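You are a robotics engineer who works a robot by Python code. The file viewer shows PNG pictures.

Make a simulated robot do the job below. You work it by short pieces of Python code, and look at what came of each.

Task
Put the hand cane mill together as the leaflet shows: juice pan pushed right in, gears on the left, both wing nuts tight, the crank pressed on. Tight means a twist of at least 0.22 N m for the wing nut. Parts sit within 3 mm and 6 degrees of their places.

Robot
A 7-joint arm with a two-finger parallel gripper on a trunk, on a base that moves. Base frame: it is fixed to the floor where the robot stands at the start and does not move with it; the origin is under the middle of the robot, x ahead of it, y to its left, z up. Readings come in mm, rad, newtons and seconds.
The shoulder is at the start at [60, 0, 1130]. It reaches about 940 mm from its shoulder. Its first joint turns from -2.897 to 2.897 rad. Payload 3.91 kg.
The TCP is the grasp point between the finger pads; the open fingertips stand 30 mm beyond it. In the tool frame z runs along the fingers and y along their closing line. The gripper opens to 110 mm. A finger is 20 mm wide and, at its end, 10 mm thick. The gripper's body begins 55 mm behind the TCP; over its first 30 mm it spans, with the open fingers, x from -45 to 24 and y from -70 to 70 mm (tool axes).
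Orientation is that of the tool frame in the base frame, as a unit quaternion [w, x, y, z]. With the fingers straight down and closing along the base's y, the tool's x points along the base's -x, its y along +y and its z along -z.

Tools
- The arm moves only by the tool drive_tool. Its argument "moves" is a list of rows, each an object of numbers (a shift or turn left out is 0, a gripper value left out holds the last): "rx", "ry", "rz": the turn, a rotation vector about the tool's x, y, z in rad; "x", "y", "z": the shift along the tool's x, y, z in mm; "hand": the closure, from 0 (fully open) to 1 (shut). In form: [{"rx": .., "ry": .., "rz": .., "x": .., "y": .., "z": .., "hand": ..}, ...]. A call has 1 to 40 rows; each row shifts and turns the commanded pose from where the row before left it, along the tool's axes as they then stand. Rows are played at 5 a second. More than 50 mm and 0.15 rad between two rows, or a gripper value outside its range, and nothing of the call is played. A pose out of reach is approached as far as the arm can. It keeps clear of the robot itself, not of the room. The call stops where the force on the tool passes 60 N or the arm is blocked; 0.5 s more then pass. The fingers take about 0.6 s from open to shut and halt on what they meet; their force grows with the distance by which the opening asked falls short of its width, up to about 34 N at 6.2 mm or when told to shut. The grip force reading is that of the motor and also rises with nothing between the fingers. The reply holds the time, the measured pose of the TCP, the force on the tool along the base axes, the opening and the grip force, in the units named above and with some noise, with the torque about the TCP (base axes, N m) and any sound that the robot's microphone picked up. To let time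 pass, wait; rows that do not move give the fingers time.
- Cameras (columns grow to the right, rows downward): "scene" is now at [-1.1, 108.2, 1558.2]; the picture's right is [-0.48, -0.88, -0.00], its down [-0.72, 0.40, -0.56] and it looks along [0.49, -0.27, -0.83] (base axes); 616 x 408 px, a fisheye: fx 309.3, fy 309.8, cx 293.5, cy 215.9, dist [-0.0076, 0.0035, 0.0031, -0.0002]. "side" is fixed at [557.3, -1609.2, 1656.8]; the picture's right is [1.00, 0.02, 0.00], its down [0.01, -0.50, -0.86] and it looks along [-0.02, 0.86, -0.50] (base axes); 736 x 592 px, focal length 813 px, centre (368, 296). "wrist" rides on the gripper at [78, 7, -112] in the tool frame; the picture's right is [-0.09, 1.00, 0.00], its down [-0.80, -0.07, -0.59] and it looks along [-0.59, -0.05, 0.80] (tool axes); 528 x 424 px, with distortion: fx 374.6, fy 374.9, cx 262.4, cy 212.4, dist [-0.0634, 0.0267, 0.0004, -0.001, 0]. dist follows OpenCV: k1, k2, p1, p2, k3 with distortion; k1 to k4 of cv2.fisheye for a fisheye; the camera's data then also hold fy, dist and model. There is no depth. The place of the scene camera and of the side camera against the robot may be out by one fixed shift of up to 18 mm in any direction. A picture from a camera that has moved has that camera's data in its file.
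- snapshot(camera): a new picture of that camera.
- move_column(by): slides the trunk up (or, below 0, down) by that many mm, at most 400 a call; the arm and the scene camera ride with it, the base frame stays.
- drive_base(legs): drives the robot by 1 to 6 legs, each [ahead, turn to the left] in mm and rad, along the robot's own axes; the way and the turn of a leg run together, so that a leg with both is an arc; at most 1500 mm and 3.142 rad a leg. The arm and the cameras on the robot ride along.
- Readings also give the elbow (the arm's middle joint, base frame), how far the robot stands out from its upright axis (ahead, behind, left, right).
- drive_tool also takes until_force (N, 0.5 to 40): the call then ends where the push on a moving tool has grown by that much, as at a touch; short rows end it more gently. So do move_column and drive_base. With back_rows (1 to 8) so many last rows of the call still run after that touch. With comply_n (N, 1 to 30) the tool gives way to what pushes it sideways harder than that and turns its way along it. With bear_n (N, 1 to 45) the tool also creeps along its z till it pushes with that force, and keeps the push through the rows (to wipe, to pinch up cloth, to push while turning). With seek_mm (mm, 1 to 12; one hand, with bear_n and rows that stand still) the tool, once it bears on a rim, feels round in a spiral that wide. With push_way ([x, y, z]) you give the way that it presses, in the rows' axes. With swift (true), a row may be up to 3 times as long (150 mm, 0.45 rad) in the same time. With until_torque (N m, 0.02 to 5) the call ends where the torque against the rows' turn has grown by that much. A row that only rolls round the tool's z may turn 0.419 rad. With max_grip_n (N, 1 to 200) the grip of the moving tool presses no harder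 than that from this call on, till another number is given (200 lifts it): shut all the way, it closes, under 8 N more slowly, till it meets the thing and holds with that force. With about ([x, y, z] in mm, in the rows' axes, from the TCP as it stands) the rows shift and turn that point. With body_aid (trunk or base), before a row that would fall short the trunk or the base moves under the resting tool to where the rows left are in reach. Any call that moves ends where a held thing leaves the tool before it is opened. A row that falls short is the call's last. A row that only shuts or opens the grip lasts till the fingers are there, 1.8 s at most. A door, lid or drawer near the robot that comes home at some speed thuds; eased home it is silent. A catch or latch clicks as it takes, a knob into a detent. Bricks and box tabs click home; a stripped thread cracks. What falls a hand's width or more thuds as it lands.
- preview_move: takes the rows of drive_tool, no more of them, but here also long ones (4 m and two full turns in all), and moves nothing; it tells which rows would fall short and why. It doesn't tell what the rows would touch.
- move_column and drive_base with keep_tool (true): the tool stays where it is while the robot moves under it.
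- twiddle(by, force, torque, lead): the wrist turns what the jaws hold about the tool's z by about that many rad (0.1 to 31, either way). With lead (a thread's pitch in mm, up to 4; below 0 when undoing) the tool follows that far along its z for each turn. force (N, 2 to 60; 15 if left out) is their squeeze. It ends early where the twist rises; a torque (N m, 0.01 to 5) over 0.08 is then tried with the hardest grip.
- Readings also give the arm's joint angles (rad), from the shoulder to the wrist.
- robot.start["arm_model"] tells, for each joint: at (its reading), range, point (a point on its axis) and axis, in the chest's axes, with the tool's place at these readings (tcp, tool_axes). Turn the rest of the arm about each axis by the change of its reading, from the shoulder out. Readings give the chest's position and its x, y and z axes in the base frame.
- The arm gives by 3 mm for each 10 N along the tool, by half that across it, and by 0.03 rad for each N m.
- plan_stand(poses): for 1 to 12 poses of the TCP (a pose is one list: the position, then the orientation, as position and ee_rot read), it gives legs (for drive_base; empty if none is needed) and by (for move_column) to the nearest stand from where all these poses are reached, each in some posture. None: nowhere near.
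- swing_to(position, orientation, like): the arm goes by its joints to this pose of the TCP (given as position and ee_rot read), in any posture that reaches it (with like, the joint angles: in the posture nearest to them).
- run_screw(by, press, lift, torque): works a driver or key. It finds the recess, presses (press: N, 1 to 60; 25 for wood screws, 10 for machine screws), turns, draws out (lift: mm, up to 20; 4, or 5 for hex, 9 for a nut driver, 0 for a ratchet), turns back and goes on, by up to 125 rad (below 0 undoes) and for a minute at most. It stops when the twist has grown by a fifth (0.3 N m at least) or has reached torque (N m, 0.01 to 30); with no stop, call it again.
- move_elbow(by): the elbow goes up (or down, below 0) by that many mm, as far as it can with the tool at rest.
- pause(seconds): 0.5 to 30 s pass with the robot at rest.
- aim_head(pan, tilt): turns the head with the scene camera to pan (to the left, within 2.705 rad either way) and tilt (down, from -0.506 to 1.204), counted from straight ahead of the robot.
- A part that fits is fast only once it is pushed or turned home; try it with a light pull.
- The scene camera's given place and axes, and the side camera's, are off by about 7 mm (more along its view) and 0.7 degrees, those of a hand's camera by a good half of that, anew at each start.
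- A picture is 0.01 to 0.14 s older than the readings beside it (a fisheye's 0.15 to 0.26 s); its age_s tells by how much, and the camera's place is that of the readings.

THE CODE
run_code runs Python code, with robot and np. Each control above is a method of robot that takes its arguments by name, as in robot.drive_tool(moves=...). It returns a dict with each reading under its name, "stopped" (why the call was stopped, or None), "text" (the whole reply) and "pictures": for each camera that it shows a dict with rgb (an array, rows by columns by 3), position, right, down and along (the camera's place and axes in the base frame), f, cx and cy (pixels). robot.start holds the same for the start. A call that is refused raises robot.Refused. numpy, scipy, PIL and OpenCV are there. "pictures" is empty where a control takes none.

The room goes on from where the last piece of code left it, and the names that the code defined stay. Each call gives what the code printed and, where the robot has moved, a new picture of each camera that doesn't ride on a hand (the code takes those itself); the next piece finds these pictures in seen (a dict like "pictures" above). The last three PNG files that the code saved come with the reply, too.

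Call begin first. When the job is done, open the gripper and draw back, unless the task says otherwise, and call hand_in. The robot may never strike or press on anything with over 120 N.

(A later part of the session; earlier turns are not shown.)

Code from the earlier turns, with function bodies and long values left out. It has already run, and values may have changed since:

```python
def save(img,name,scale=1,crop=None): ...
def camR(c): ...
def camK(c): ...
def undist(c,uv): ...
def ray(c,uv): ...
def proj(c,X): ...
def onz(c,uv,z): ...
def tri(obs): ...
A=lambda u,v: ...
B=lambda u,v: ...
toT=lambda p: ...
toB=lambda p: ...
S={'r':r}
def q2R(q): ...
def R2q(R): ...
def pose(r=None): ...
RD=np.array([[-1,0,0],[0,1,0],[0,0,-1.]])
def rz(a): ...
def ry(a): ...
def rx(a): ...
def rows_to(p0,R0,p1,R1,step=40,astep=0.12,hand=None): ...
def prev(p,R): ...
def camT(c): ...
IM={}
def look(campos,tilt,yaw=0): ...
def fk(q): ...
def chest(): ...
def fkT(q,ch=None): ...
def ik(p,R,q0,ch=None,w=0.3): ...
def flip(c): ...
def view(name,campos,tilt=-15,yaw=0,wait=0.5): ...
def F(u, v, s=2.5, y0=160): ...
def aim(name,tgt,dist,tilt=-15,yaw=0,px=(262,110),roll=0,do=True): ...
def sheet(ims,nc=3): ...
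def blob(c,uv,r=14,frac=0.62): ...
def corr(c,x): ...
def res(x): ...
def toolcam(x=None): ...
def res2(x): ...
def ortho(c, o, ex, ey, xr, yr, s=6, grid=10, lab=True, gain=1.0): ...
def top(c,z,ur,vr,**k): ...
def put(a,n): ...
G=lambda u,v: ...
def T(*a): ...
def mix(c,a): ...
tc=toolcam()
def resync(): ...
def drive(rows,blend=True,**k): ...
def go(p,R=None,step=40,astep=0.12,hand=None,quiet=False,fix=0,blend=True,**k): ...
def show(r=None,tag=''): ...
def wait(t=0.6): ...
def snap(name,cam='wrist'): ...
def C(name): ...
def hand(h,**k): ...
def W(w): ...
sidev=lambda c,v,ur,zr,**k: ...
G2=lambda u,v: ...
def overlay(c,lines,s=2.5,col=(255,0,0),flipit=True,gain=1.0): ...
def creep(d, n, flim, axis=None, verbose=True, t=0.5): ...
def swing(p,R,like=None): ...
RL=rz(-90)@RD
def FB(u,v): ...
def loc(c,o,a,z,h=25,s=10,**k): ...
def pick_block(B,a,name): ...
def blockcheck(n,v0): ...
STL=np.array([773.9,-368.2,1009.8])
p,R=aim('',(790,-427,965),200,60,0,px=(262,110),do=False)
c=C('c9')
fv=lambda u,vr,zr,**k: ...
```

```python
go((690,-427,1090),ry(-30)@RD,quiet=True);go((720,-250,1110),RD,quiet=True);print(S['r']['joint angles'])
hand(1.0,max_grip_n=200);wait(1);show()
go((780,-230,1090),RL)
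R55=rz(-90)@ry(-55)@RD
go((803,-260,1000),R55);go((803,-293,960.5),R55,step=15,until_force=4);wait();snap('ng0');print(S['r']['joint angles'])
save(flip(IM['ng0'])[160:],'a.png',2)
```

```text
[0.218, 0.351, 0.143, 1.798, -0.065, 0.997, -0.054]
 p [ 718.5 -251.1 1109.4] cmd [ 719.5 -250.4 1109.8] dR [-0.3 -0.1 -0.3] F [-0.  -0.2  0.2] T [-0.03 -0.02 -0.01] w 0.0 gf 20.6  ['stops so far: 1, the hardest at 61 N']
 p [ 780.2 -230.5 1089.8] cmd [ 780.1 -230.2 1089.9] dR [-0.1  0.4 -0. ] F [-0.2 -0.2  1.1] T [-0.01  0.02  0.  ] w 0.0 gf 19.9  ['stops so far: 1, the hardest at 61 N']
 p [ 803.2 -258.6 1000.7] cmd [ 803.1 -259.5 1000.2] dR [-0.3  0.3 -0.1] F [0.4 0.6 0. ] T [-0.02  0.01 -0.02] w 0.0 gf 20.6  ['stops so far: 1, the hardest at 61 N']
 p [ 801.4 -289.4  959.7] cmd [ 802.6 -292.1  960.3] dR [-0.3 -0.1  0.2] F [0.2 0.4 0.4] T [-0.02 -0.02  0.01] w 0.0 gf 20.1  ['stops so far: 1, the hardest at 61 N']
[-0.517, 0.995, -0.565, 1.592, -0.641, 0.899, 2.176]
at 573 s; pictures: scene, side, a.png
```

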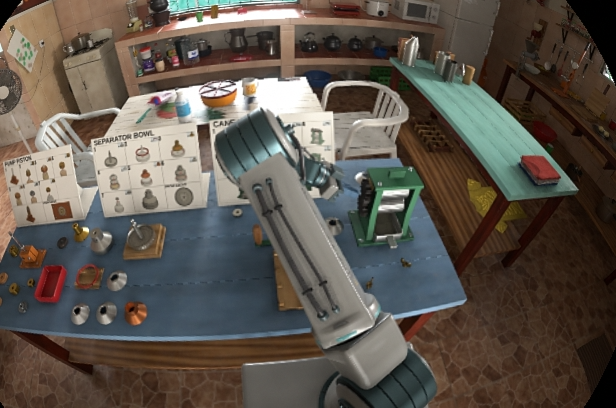

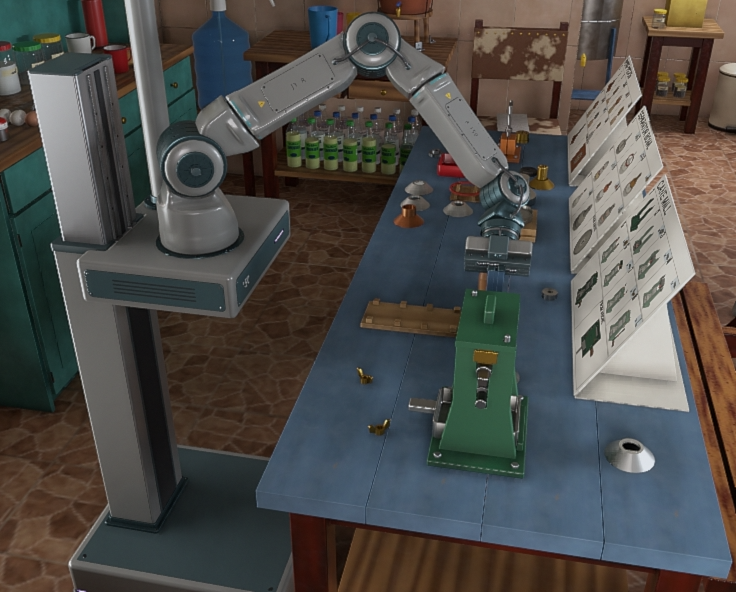

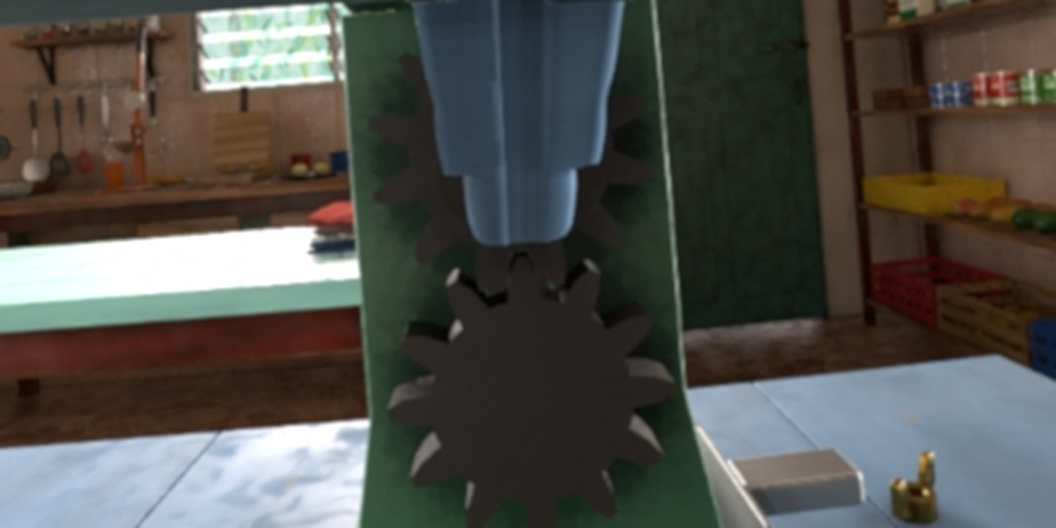

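```python
go((803,-312,960.5),step=2,until_force=2.5,blend=False)
if S['r']['stopped']: creep([0,-0.8,0],14,20)
```

```text
p [ 801.4 -306.3  962. ] cmd [ 801.4 -306.3  962. ] dR [-0.  -0.2  0.2] F [-0.3  0.7  0.7] T [ 0.02 -0.01  0.01] w 0.0 gf 20.2 stopped in row 9: the force on the tool changed by as much as was asked; the commanded pose now lies on the row's line, as far along as the tool got ['stops so far: 1, the hardest at 61 N', "stopped in row 9: the force on the tool changed by as much as was asked; the commanded pose now lies on the row's line, as far along as the tool got"]
 cmd [ 801.4 -307.1  962. ] p [ 801.7 -306.2  962.1] F [-0.4  1.6  0. ] T [-0.01 -0.    0.02] 
 cmd [ 801.4 -307.9  962. ] p [ 801.7 -306.2  962.1] F [-0.1  1.4  0.7] T [-0.02  0.02 -0.03] 
 cmd [ 801.4 -308.7  962. ] p [ 801.7 -306.3  962.1] F [-0.2  3.6  0.2] T [ 0.02 -0.01  0.  ] 
 cmd [ 801.4 -309.5  962. ] p [ 801.8 -306.3  962. ] F [-0.7  5.4  0.8] T [-0.01  0.04 -0.04] 
 cmd [ 801.4 -310.3  962. ] p [ 801.8 -306.3  962. ] F [-0.4  6.9 -0.2] T [ 0.1   0.04 -0.01] 
 cmd [ 801.4 -311.1  962. ] p [ 801.7 -306.3  962.1] F [-0.2  8.3  0. ] T [ 0.09  0.04 -0.01] 
 cmd [ 801.4 -311.9  962. ] p [ 801.7 -306.3  962.1] F [-0.3  8.8  0.5] T [ 0.1  -0.02 -0.02] 
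 cmd [ 801.4 -312.7  962. ] p [ 801.7 -306.3  962. ] F [ 0.1 10.   2.3] T [ 0.03  0.02 -0.04] 
 cmd [ 801.4 -313.5  962. ] p [ 801.7 -306.4  962.1] F [-2.4 11.9  1.9] T [ 0.03  0.05 -0.05] 
 cmd [ 801.4 -314.3  962. ] p [ 802.2 -307.1  961.2] F [-2.7 12.2  0.5] T [ 0.1   0.04 -0.07] 
 cmd [ 801.4 -315.1  962. ] p [ 802.1 -307.2  961.2] F [-0.6 13.1  2.7] T [ 0.01 -0.02 -0.05] 
 cmd [ 801.4 -315.9  962. ] p [ 802.1 -307.2  961.3] F [-2.5 15.4  0.5] T [ 0.13  0.05 -0.09] 
 cmd [ 801.4 -316.7  962. ] p [ 802.1 -307.2  961.3] F [-2.7 15.5  0.5] T [ 0.14 -0.01 -0.07] 
 cmd [ 801.4 -317.5  962. ] p [ 802.1 -307.2  961.3] F [-2.5 17.   0.8] T [ 0.18  0.04 -0.08]
at 588 s; pictures: scene, side
```

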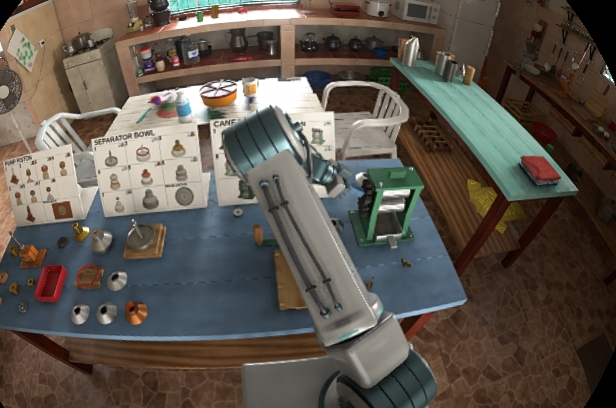

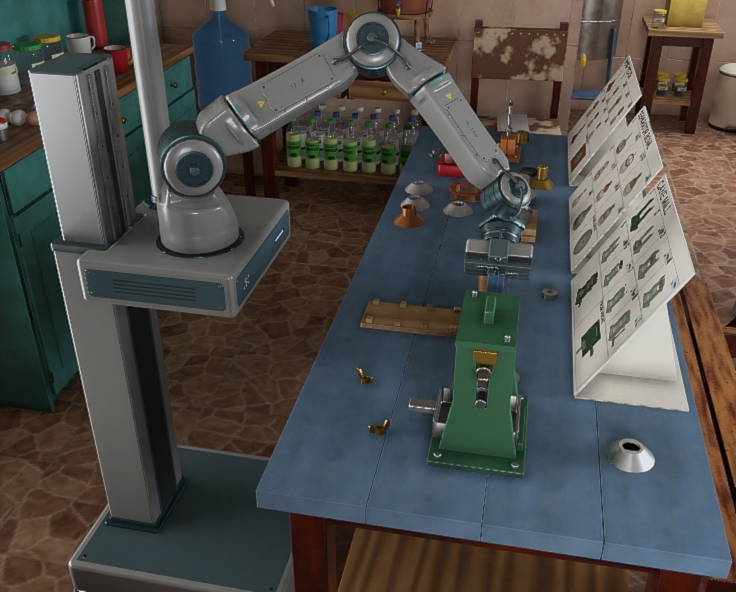

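```python
go((801.4,-270,975),step=8,blend=False);resync();hand(0)
aim('l3',(803,-350,975),215,55,-90,px=(262,110));show()
put(np.hstack([sidev(C(n),-355,(750,856),(940,1020),s=6,gain=1.6,grid=5) for n in ('l2','l3')]),'b.png')
```

```text
p [ 803.5 -270.9  973. ] cmd [ 801.4 -270.   975. ] dR [ 0.2  0.3 -0.2] F [-0.5  0.6  0.5] T [-0.01  0.01 -0.03] w 0.0 gf 20.4  ['stops so far: 1, the hardest at 61 N']
 p [ 802.8 -274.6 1029.2] cmd [ 803.  -276.  1028.4] dR [-0.2 -0.2 -0.1] F [ 0.1 -0.3 -0. ] T [0.01 0.   0.02] w 110.1 gf 0.0  ['stops so far: 1, the hardest at 61 N']
at 593 s; pictures: scene, side, b.png
```

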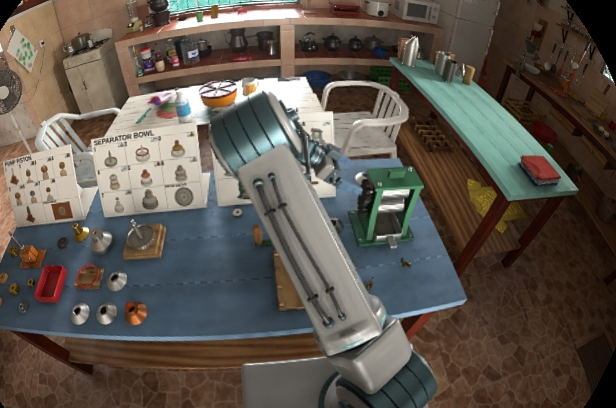

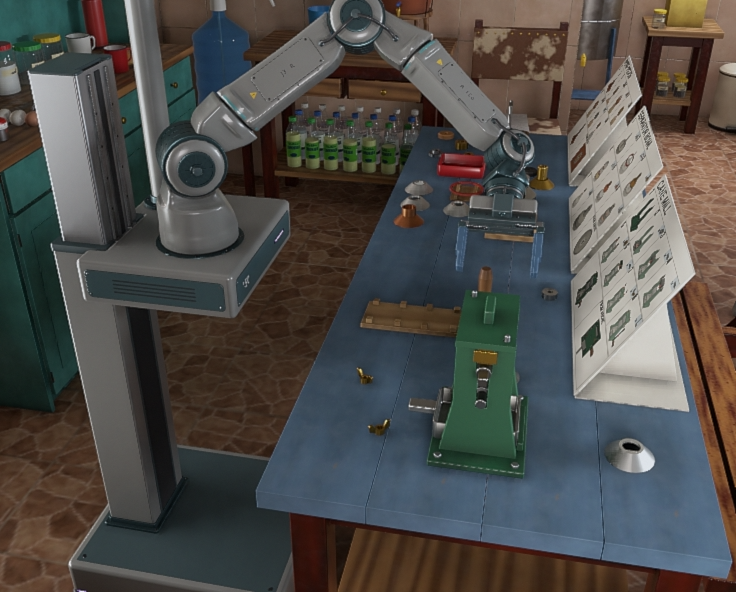

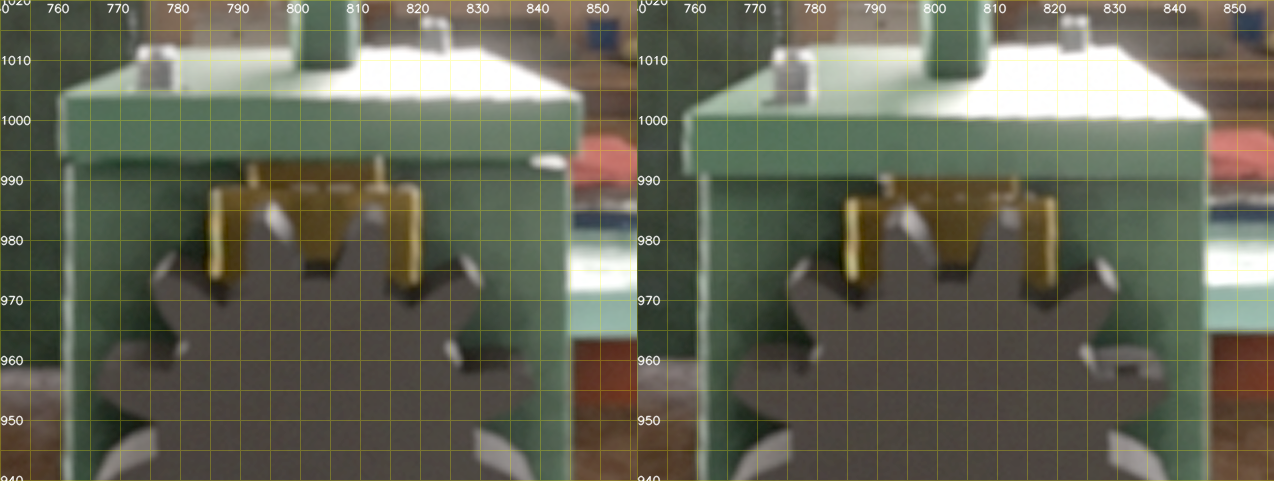

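```python
go((780,-230,1110),RL,quiet=True);go((700,-380,1110),RD,quiet=True);go((690,-427,1090),ry(-35)@RD,quiet=True)
aim('c10',(790,-427,965),215,60,0,px=(262,110));show();c=C('c10')
put(ortho(c,(786,0,0),(0,1,0),(0,0,1),(-330,-535),(935,1015),s=6.5,gain=1.3,grid=5),'a.png')
go((680,-427,1090),ry(-30)@RD,quiet=True);go((640,-380,1080),RD);print(S['r']['joint angles'])
N1=np.array([588.5,-329.4,0]);an1=-38.3;N2=np.array([641.0,-462.3,0]);an2=38.8
put(sheet([loc(C('n0'),N1,an1,790),loc(C('n0'),N1,an1,800),loc(C('n2'),N2,an2,790),loc(C('n2'),N2,an2,800)],2),'b.png')
put(ortho(C('n3'),N2,rz(an2)@[1,0,0],(0,0,1),(-28,28),(772,812),s=14,grid=5,gain=1.3),'c.png')
```

```text
p [ 710.8 -427.3 1010.9] cmd [ 712.5 -426.9 1010.7] dR [0.3 0.  0. ] F [-0.2 -0.1 -0.3] T [0.01 0.01 0.04] w 110.1 gf 0.1  ['stops so far: 1, the hardest at 61 N']
 p [ 638.7 -381.2 1080.5] cmd [ 639.6 -380.4 1080.2] dR [-0.2 -0.1 -0. ] F [ 0.3  0.1 -0.1] T [-0.01  0.02 -0.02] w 110.1 gf 0.1  ['stops so far: 1, the hardest at 61 N']
[0.407, 0.29, -0.023, 1.981, 0.005, 0.869, -0.44]
at 606 s; pictures: scene, side, a.png, b.png, c.png
```

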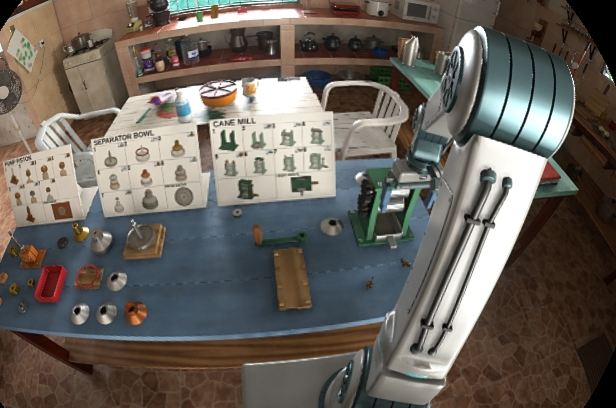

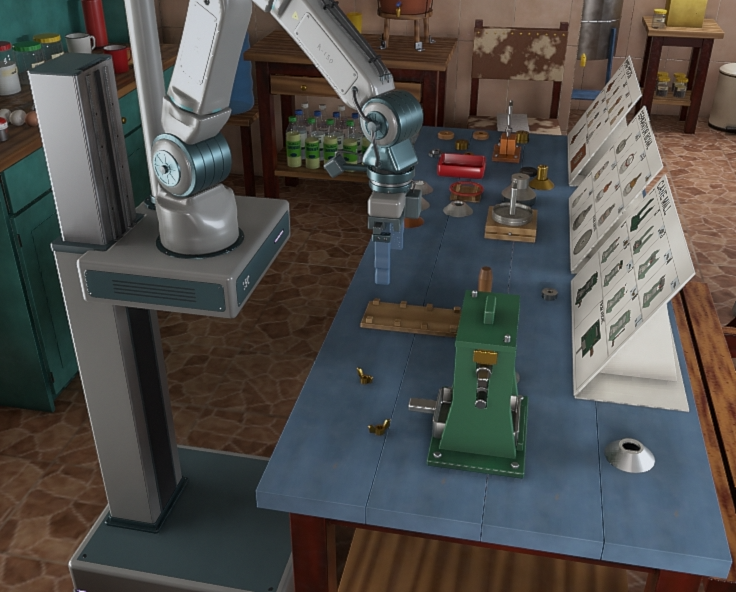

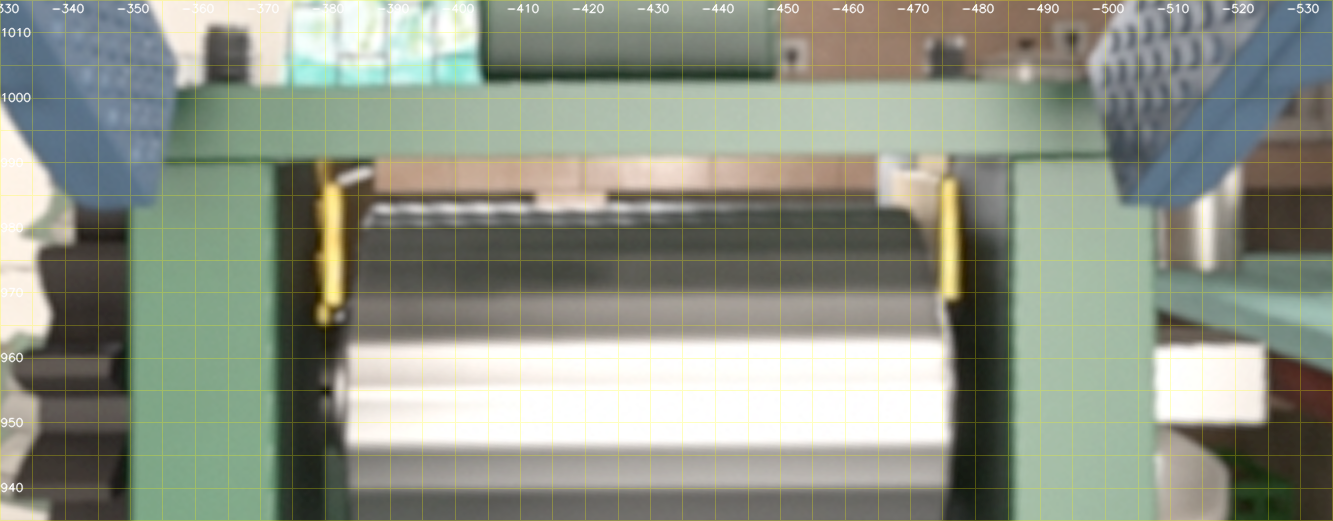

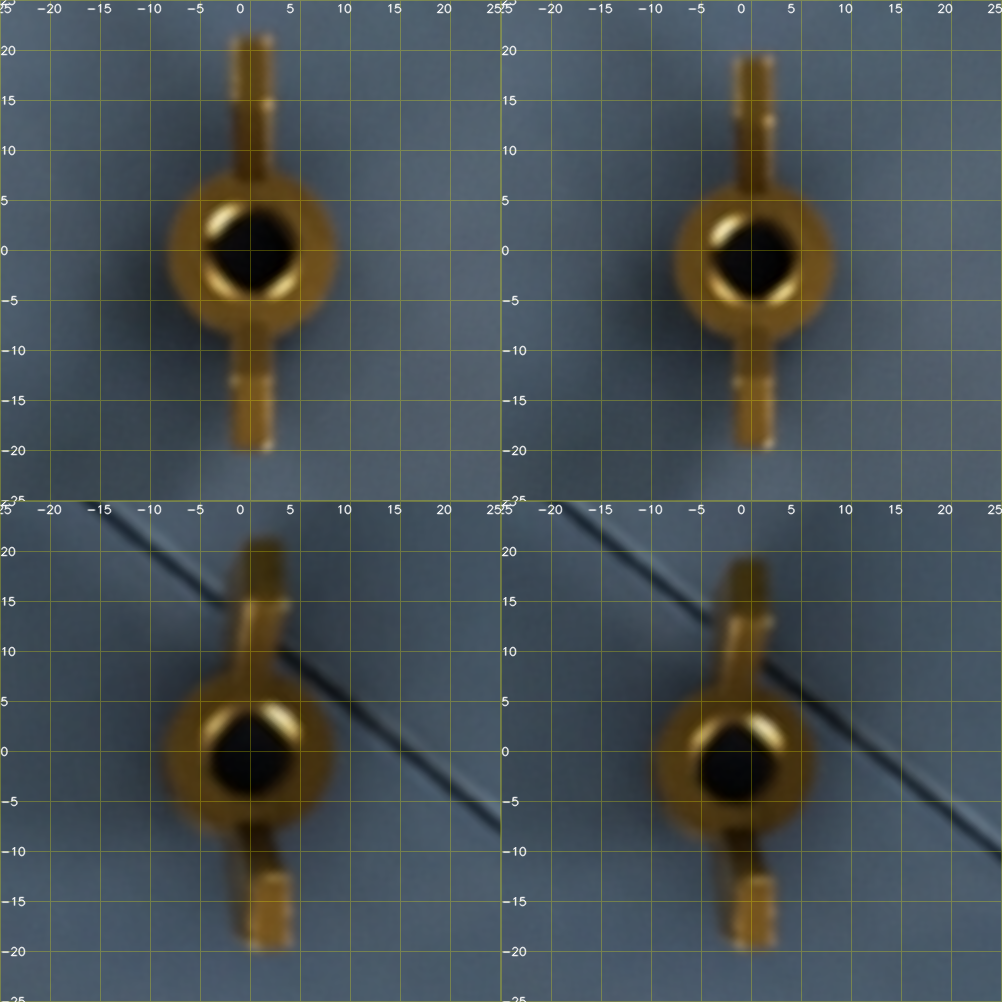

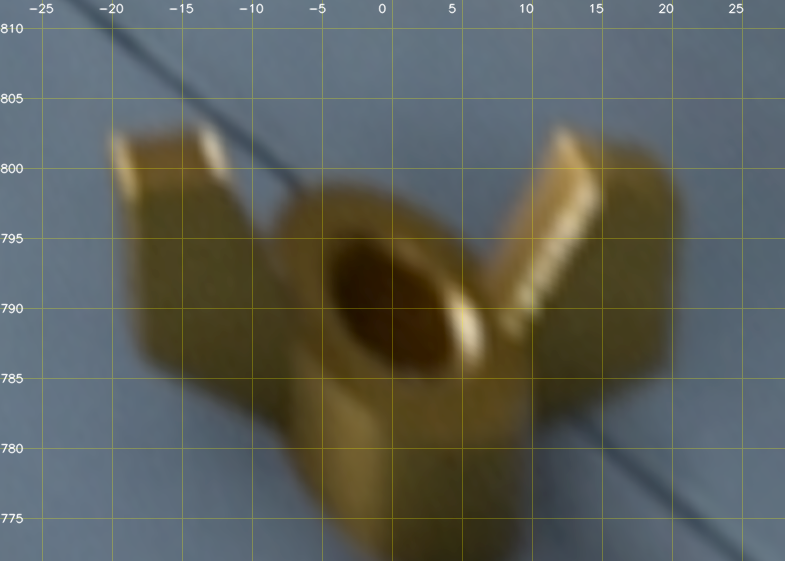

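```python
_show=show
def show(r=None,tag=''):
    r=r or S['r'];r=dict(r);r['text']='\n'.join(l for l in r['text'].split('\n') if not l.startswith('stops so far: 1,') and not l.startswith('stopped in row'))
    if r['stopped']: r['stopped']=r['stopped'][:70]
    _show(r,tag)
def pick_nut(N,psi,name):
    Rb=rz(psi)@RD
    go((N[0],N[1],920),Rb,quiet=True);hand(W(54),max_grip_n=200)
    go((N[0],N[1],850),Rb,fix=2,quiet=True)
    go((N[0],N[1],817.5),Rb,step=10,until_force=4)
    if S['r']['stopped']: return False
    wait();snap(name+'o')
    hand(W(44),max_grip_n=20);hand(1.0);print(wait(1));show();snap(name+'a')
    go((N[0],N[1],860),step=10);wait();snap(name+'b');show()
    return abs(S['r']['grip_width']-38.5)<3
def toolview(n,z,h=25,s=10,o=(0,0),**k):
    c=dict(tc);c['rgb']=IM[n]['rgb'];return ortho(c,(o[0],o[1],z),(0,-1,0),(-1,0,0),(-h,h),(-h,h),s=s,grid=5,**k)
ok=pick_nut(N1,51.7,'w1')
save(sheet([flip(IM[n])[190:390,130:400] for n in ('w1o','w1b')],2),'b.png',2.4)
put(np.hstack([toolview('w1b',z) for z in (17.5,27.5)]),'a.png')
```

```text
p [ 587.3 -327.9  818.2] cmd [ 588.3 -329.2  817.6] dR [ 0.2  0.1 -0. ] F [-0.4 -0.3 -0.4] T [-0.02 -0.01 -0.01] w 54.2 gf 0.1  
[ 0.002 -0.071  0.33 ]
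 p [ 587.4 -328.1  818.3] cmd [ 588.3 -329.2  817.6] dR [ 0.1  0.1 -0. ] F [ 0.  -0.1  0.3] T [-0.   -0.04 -0.01] w 38.5 gf 18.3  
 p [ 588.9 -329.1  860.8] cmd [ 588.6 -329.3  860.1] dR [ 0.1  0.1 -0. ] F [-0.3 -0.2 -0.1] T [0.02 0.   0.  ] w 38.5 gf 18.1  
 p [ 589.  -329.2  860.4] cmd [ 588.6 -329.3  860.1] dR [ 0.1  0.1 -0. ] F [ 0.1 -0.1 -0. ] T [ 0.01 -0.04 -0.01] w 38.5 gf 18.0
at 617 s; pictures: scene, side, b.png, a.png
```

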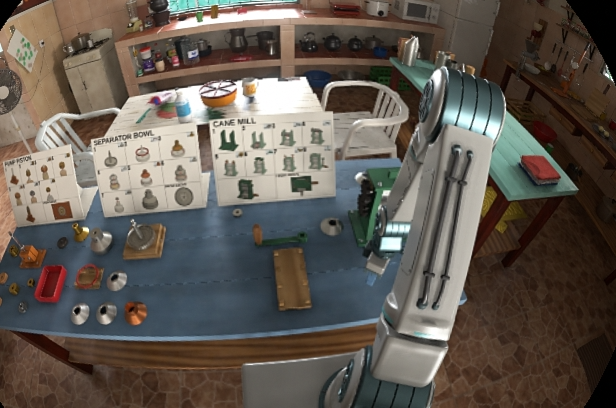

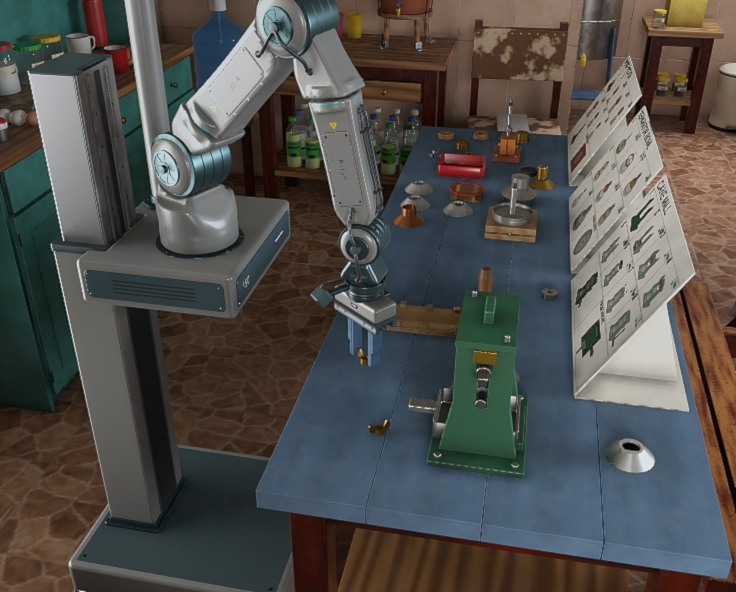

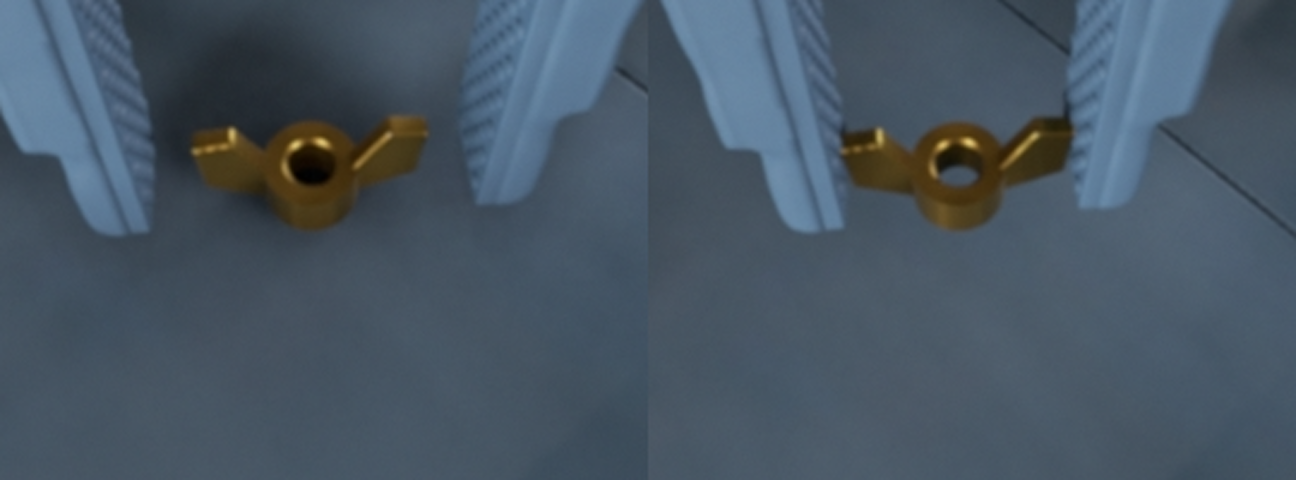

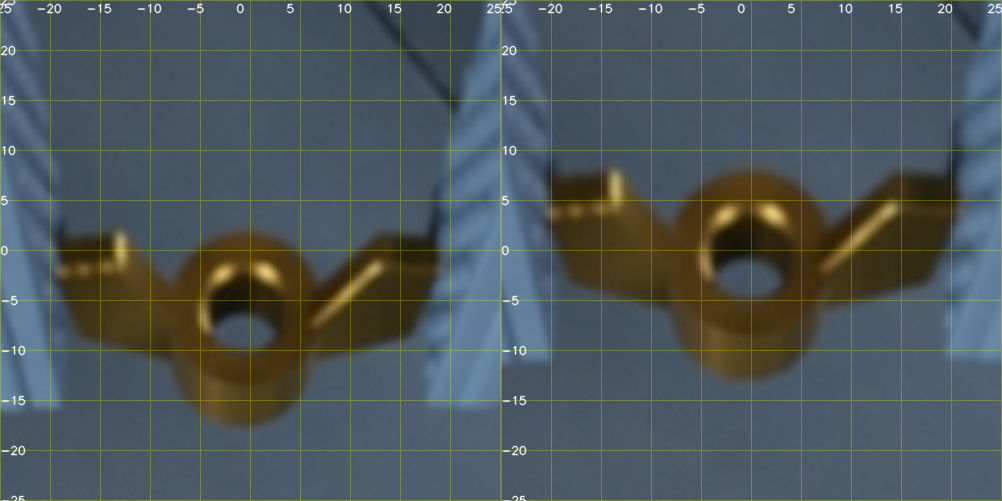

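```python
R90=rz(90)@RD
def sight(ST,name):
    out=[]
    go((ST[0],ST[1],1110),RL,quiet=True)
    for nm,R in ((name+'1',RL),(name+'2',RD),(name+'3',R90)):
        go((ST[0],ST[1],1080),R,step=15,astep=0.14,fix=2,quiet=True);wait();snap(nm);show();print(S['r']['joint angles'])
        out.append(loc(C(nm),ST,0,1009.8,h=12,s=18,gain=1.2))
    put(np.hstack(out),'a.png')
go((620,-330,1110),RD,quiet=True)
sight(STL,'sl')
```

```text
p [ 772.7 -369.  1079.5] cmd [ 773.7 -368.3 1079.9] dR [ 0.  0. -0.] F [ 0.5  0.1 -0.3] T [ 0.   -0.02 -0.02] w 38.5 gf 18.2  
[0.126, 0.581, -0.262, 1.529, 0.164, 1.054, 1.134]
 p [ 775.4 -369.3 1080.6] cmd [ 774.2 -368.4 1080.1] dR [-0.1 -0.  -0.3] F [-0.3 -0.1 -0.6] T [ 0.02 -0.03 -0.02] w 38.5 gf 18.1  
[0.36, 0.569, 0.079, 1.525, -0.051, 1.049, -0.272]
 p [ 771.8 -368.2 1080.6] cmd [ 773.5 -368.2 1080.1] dR [ 0.2 -0.1  0.1] F [ 0.  -0.  -0.3] T [ 0.03  0.02 -0.01] w 38.5 gf 18.4  
[0.595, 0.602, 0.426, 1.529, -0.267, 1.07, -1.688]
at 633 s; pictures: scene, side, a.png
```

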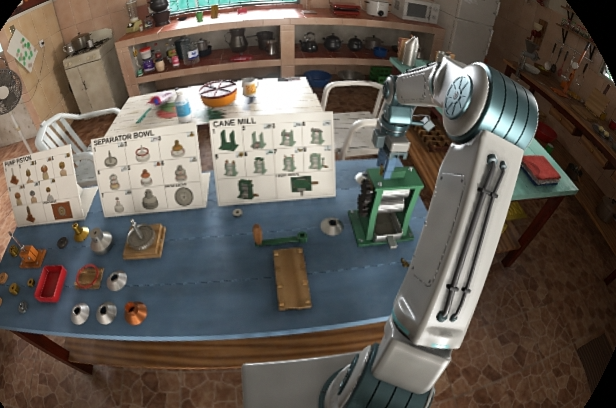

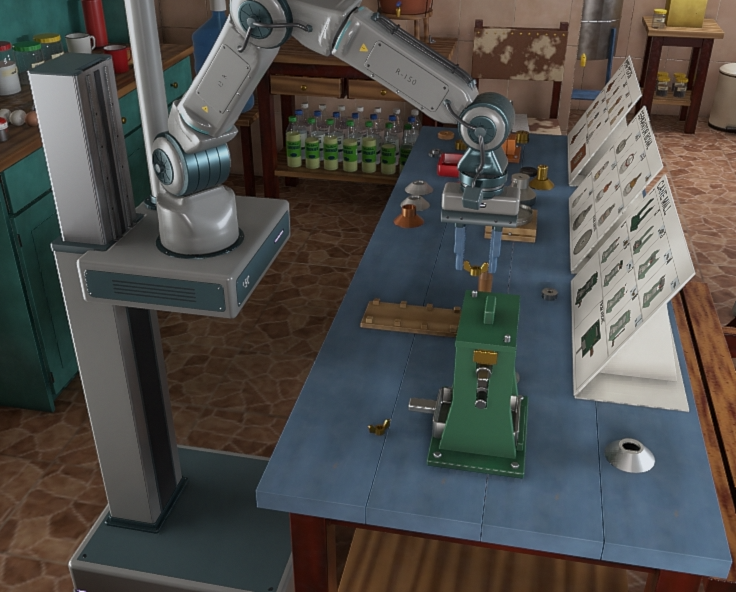

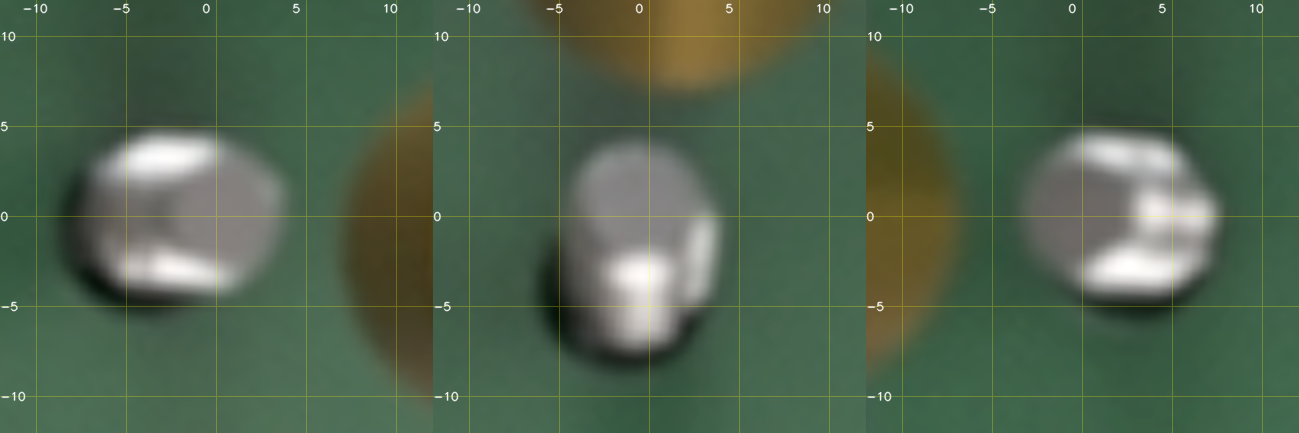

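```python
STL=np.array([774.2,-368.2,1009.8])
go((STL[0],STL[1],1053),R90,step=8,blend=False);wait();snap('sl4')
creep([0,0,-1],12,3)
snap('sl5')
put(np.hstack([toolview('sl3',70.3,h=15,s=14),toolview('sl4',43.2,h=15,s=14),toolview('sl5',27.5,h=15,s=14)]),'a.png')
```

```text
p [ 774.7 -367.8 1053.2] cmd [ 774.2 -368.2 1053. ] dR [0.2 0.  0.1] F [ 0.3  0.6 -0.3] T [ 0.02  0.   -0.03] w 38.5 gf 18.1  
 cmd [ 774.2 -368.2 1052. ] p [ 775.2 -367.6 1050.2] F [-0.  -0.1 -0.1] T [ 0.   -0.01  0.  ] 
 cmd [ 774.2 -368.2 1051. ] p [ 775.2 -367.7 1050.3] F [-0.3  0.1 -0.2] T [-0.02 -0.02  0.04] 
 cmd [ 774.2 -368.2 1050. ] p [ 775.1 -366.9 1050.2] F [ 0.1 -0.2 -0.4] T [0.01 0.03 0.01] 
 cmd [ 774.2 -368.2 1049. ] p [ 774.8 -366.9 1049.1] F [-0.1  0.2 -0.1] T [ 0.01 -0.03  0.  ] 
 cmd [ 774.2 -368.2 1048. ] p [ 774.9 -368.5 1048.3] F [0.4 0.  0.3] T [-0.05 -0.02 -0.02] 
 cmd [ 774.2 -368.2 1047. ] p [ 774.5 -368.4 1046.5] F [-1.  -0.2  0.3] T [-0.01  0.01  0.02] 
 cmd [ 774.2 -368.2 1046. ] p [ 773.5 -368.4 1046.5] F [-1.9 -0.1 -1.4] T [0.01 0.04 0.01] 
 cmd [ 774.2 -368.2 1045. ] p [ 773.5 -368.4 1046.5] F [-3.4 -0.1 -0.6] T [0.02 0.05 0.01] 
 cmd [ 774.2 -368.2 1044. ] p [ 773.4 -368.4 1046.5] F [-0.6 -0.1  2.7] T [-0.02  0.03 -0.01]
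at 644 s; pictures: scene, side, a.png
```

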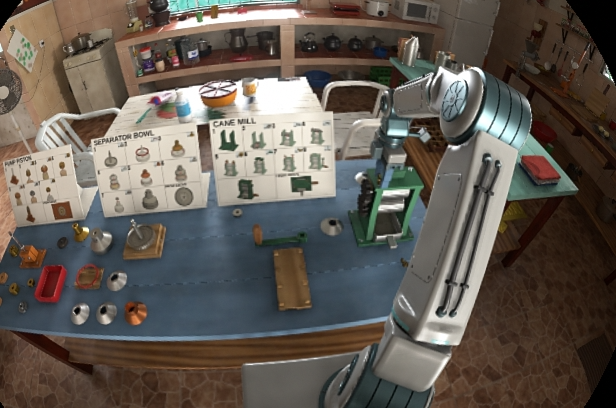

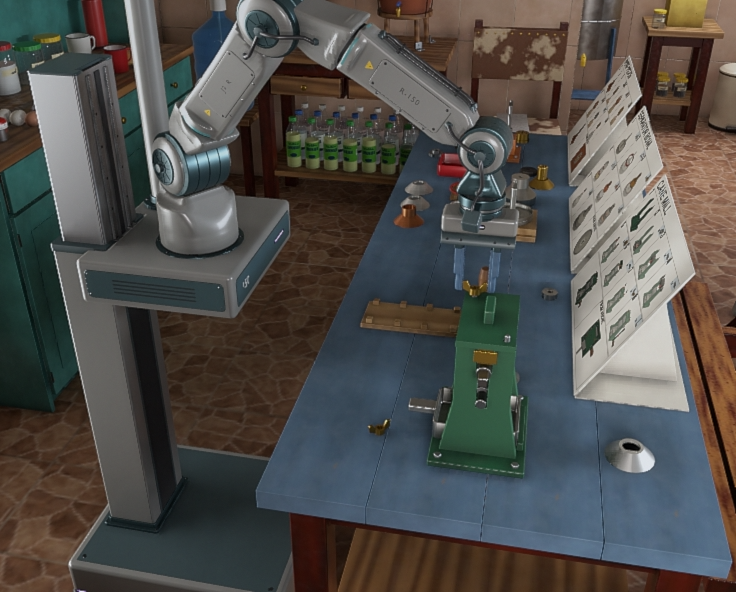

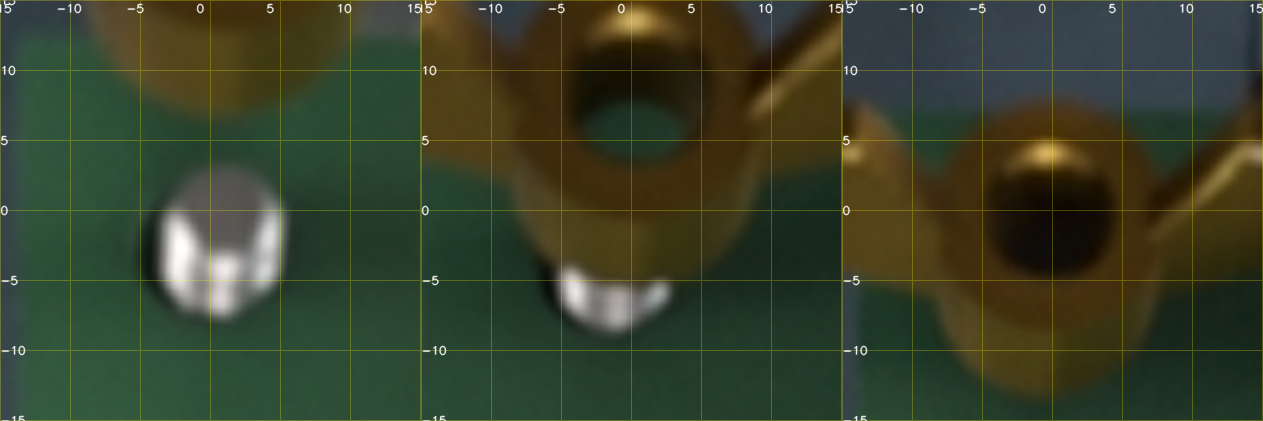

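```python
def roll(a,dz=0,step=0.3,**k):
    n=max(1,int(np.ceil(abs(a)/step)));r=drive([dict(rz=float(a/n),z=float(dz/n)) for i in range(n)],blend=False,**k);S['R']=S['cR'];return r
def psi(R=None):
    R=pose()[1] if R is None else R;return np.degrees(np.arctan2(-R[1,0],-R[0,0]))
def rep(tag='',t=0.5):
    st=S['r']['stopped'];T0=toT(S['r']['wrist_torque'])[2]
    snd=[l for l in S['r']['text'].split('\n') if 'sound' in l.lower() or 'heard' in l.lower()]
    f=wait(t);print(tag,'psi %.0f'%psi(),'p',pose()[0].round(1),'cmd',S['cp'].round(1),'F',f.round(1),'Tz %.2f %.2f'%(T0,toT(S['r']['wrist_torque'])[2]),'w',S['r']['grip_width'],(st or '')[:60],snd or '')
go(S['cp']+[-0.4,0,-0.5],blend=False,quiet=True);rep()
for i in range(4):
    roll(np.pi/4,0.15,until_torque=0.15);rep()
    if S['r']['stopped']: break
snap('sl6');put(np.hstack([toolview('sl5',27.5,h=25,s=10),toolview('sl6',27.5,h=25,s=10)]),'a.png');print(S['r']['joint angles'])
```

```text
psi 90 p [ 773.4 -368.4 1046.5] cmd [ 773.8 -368.2 1043.5] F [-0.7 -0.1  4.6] Tz -0.02 0.00 w 38.5  
 psi 45 p [ 773.1 -368.4 1046.3] cmd [ 773.8 -368.2 1043.4] F [-2.7  0.5  2.8] Tz 0.02 0.06 w 38.5  
 psi -0 p [ 772.9 -368.  1046.1] cmd [ 773.8 -368.2 1043.2] F [-2.3  0.2  4.6] Tz 0.01 -0.02 w 38.5  
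 psi -45 p [ 774.  -367.6 1045.5] cmd [ 773.8 -368.2 1043.1] F [-2.4  0.9  2. ] Tz 0.03 0.05 w 38.5  
 psi -90 p [ 774.2 -367.5 1045.3] cmd [ 773.8 -368.2 1042.9] F [ 0.1 -0.1  2.5] Tz 0.03 0.02 w 38.5  
[0.072, 0.634, -0.335, 1.566, 0.234, 0.983, 1.087]
at 651 s; pictures: scene, side, a.png
```

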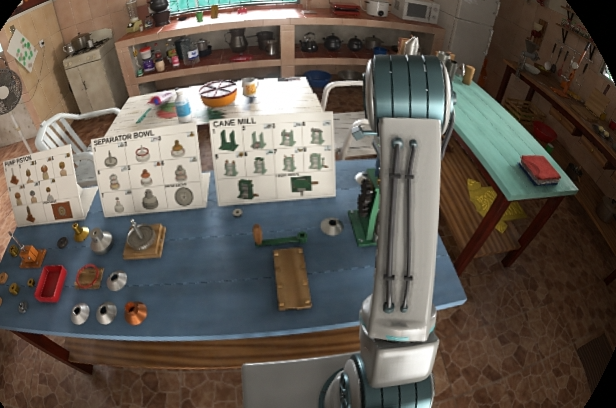

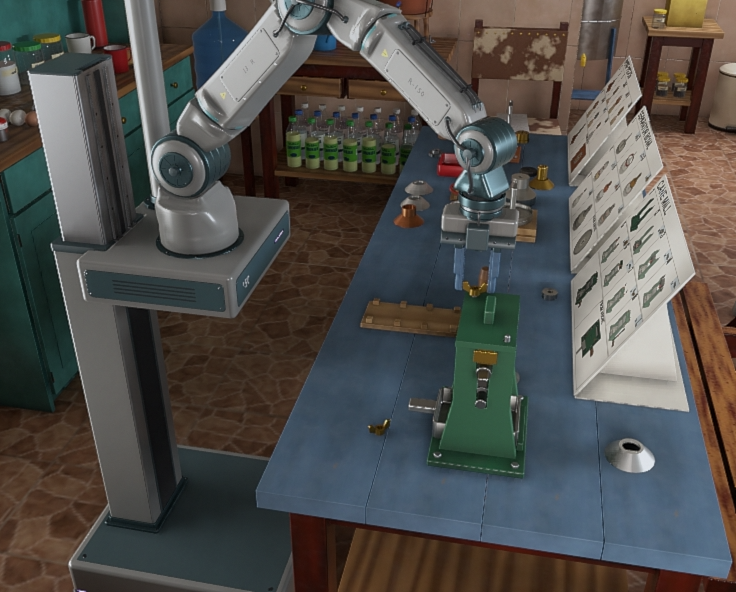

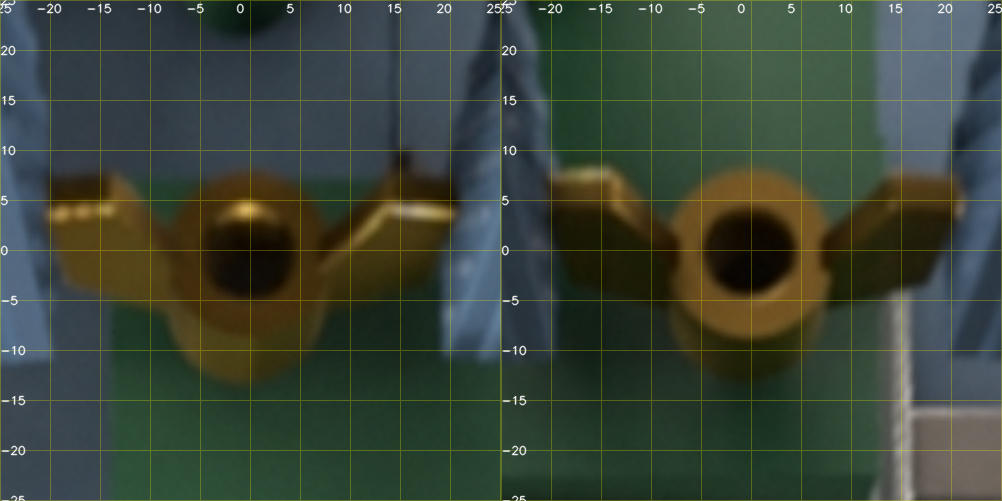

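```python
roll(np.pi/4,0.25,until_torque=0.15);rep()
p=S['cp'].copy()
go(p+[0,0,2],blend=False,quiet=True);rep('pull')
go(p+[0,0,3.5],blend=False,quiet=True);rep('pull')
go(p+[0,0,1.3],blend=False,quiet=True);rep('back')
print(S['r']['joint angles'])
```

```text
psi -135 p [ 774.5 -367.6 1045.2] cmd [ 773.8 -368.2 1042.7] F [-0.3 -0.4  2.7] Tz 0.02 0.05 w 38.5  
pull psi -135 p [ 774.  -366.7 1044.3] cmd [ 773.8 -368.2 1044.7] F [-2.1  1.7 -1.5] Tz -0.02 -0.01 w 38.5  
pull psi -135 p [ 773.9 -366.7 1044.3] cmd [ 773.8 -368.2 1046.2] F [-0.6  0.6 -4.4] Tz -0.04 -0.06 w 38.5  
back psi -135 p [ 773.9 -366.7 1044.3] cmd [ 773.8 -368.2 1044. ] F [-0.8  2.1 -0.7] Tz -0.01 -0.02 w 38.5  
[-0.045, 0.668, -0.517, 1.562, 0.37, 1.011, 1.77]
at 655 s; pictures: scene, side
```

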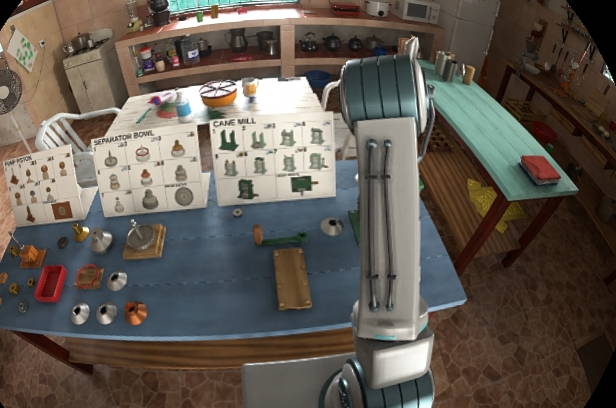

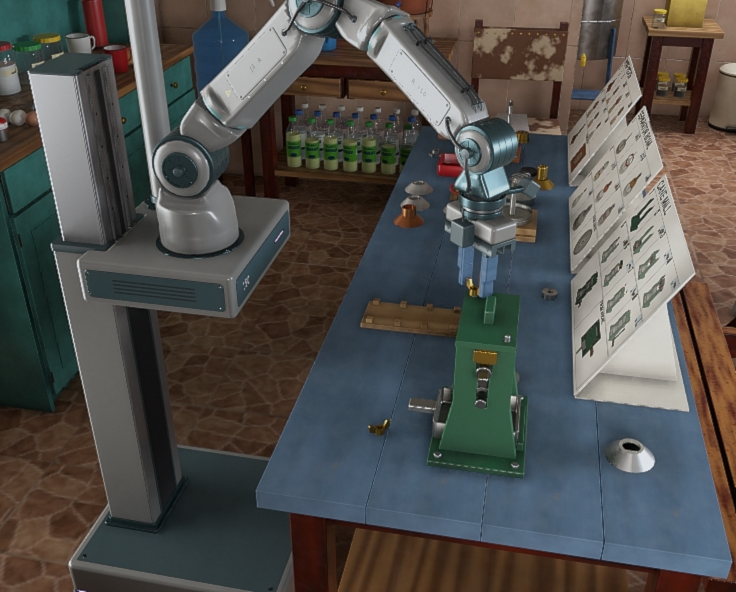

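```python
def stroke(lead=1.1,tq=0.12):
    hand(W(46.5));
    if S['r']['grip_width']<45: wait(0.6)
    assert S['r']['grip_width']>45
    roll(-np.pi,0,step=0.35)
    hand(W(42));hand(1.0);rep('regrip')
    assert abs(S['r']['grip_width']-38.5)<2
    roll(np.pi,lead,step=0.2,until_torque=tq);st=S['r']['stopped'];rep('turn')
    return st
go(S['cp']+[-0.2,0.3,0],blend=False,quiet=True)
for i in range(3):
    st=stroke()
    if st: break
snap('sl7');save(flip(IM['sl7'])[190:420,130:400],'a.png',3)
```

```text
regrip psi 45 p [ 772.8 -367.5 1045.6] cmd [ 773.6 -367.9 1044. ] F [-0.1  0.   0.6] Tz -0.03 0.01 w 39.2  
turn psi -135 p [ 773.9 -367.7 1043.2] cmd [ 773.6 -367.9 1042.9] F [0.5 0.7 2.8] Tz 0.00 -0.02 w 39.2  
regrip psi 45 p [ 773.7 -369.  1043.6] cmd [ 773.6 -367.9 1042.9] F [ 2.5 -0.9  0.4] Tz -0.01 0.01 w 38.6  
turn psi -135 p [ 774.7 -368.8 1041. ] cmd [ 773.6 -367.9 1041.8] F [-0.2 -0.3  2.6] Tz 0.04 0.09 w 38.6  
regrip psi 45 p [ 774.3 -367.1 1040.8] cmd [ 773.6 -367.9 1041.8] F [0.1 0.1 0.3] Tz 0.03 -0.01 w 39.0  
turn psi -135 p [ 773.9 -367.6 1040.2] cmd [ 773.6 -367.9 1040.7] F [-0.6 -1.3 -0.1] Tz 0.04 -0.04 w 39.0
at 682 s; pictures: scene, side, a.png
```

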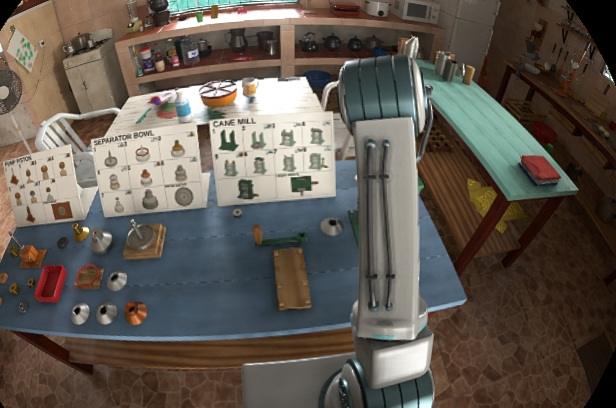

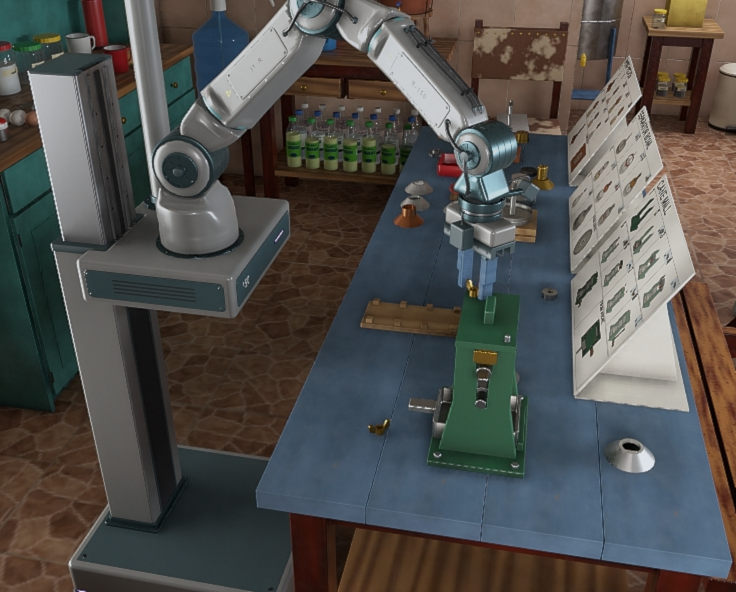

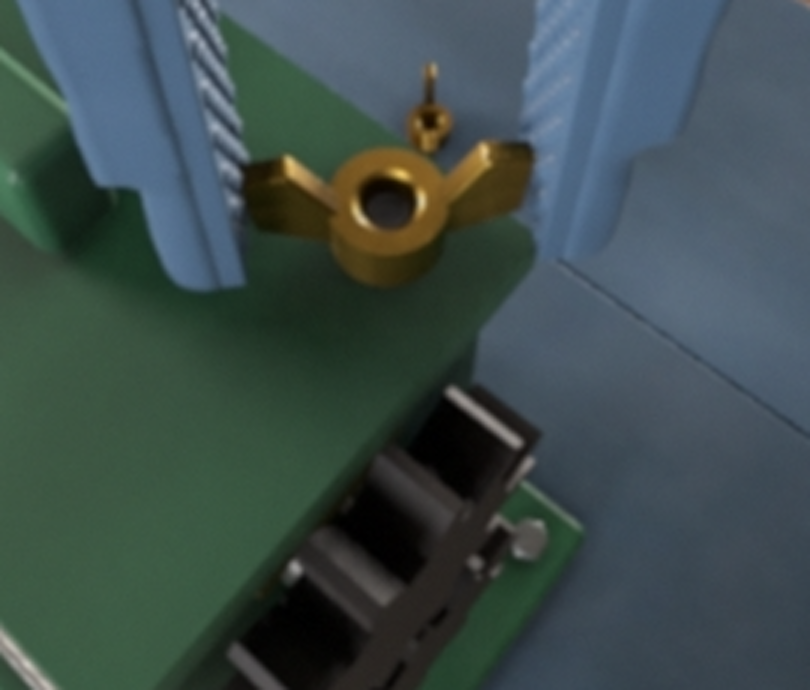

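```python
def stroke(lead=1.1,tq=0.12,step=0.08,g=12):
    hand(W(46.5),max_grip_n=g)
    if S['r']['grip_width']<45: wait(0.6)
    assert S['r']['grip_width']>45
    roll(-np.pi,0,step=0.35)
    hand(W(42));hand(1.0);rep('regrip',0.8)
    assert abs(S['r']['grip_width']-38.5)<2
    roll(np.pi,lead,step=step,until_torque=tq);st=S['r']['stopped'];rep('turn')
    return st
for i in range(3):
    st=stroke()
    if st: break
snap('sl7');save(flip(IM['sl7'])[190:420,130:400],'a.png',3)
```

```text
regrip psi 45 p [ 774.3 -366.9 1037.4] cmd [ 773.6 -367.9 1040.7] F [-0.6 -0.3 -0.2] Tz -0.03 0.00 w 39.1  
turn psi -135 p [ 773.1 -368.  1038.4] cmd [ 773.6 -367.9 1039.6] F [-1.5 -2.  -0. ] Tz 0.01 -0.05 w 39.1  
regrip psi 45 p [ 773.7 -367.3 1037.7] cmd [ 773.6 -367.9 1039.6] F [-0.2  0.   0.4] Tz 0.02 -0.03 w 39.0  
turn psi -135 p [ 773.6 -367.5 1037.1] cmd [ 773.6 -367.9 1038.5] F [-1.4 -0.5  0.5] Tz 0.01 0.00 w 39.0  
regrip psi 45 p [ 774.8 -367.9 1039.2] cmd [ 773.6 -367.9 1038.5] F [-0.1  0.   0.4] Tz -0.02 0.01 w 38.8  
turn psi -135 p [ 773.3 -367.  1038.8] cmd [ 773.6 -367.9 1037.4] F [-1.1  1.5  0.3] Tz -0.02 -0.07 w 38.8
at 726 s; pictures: scene, side, a.png
```

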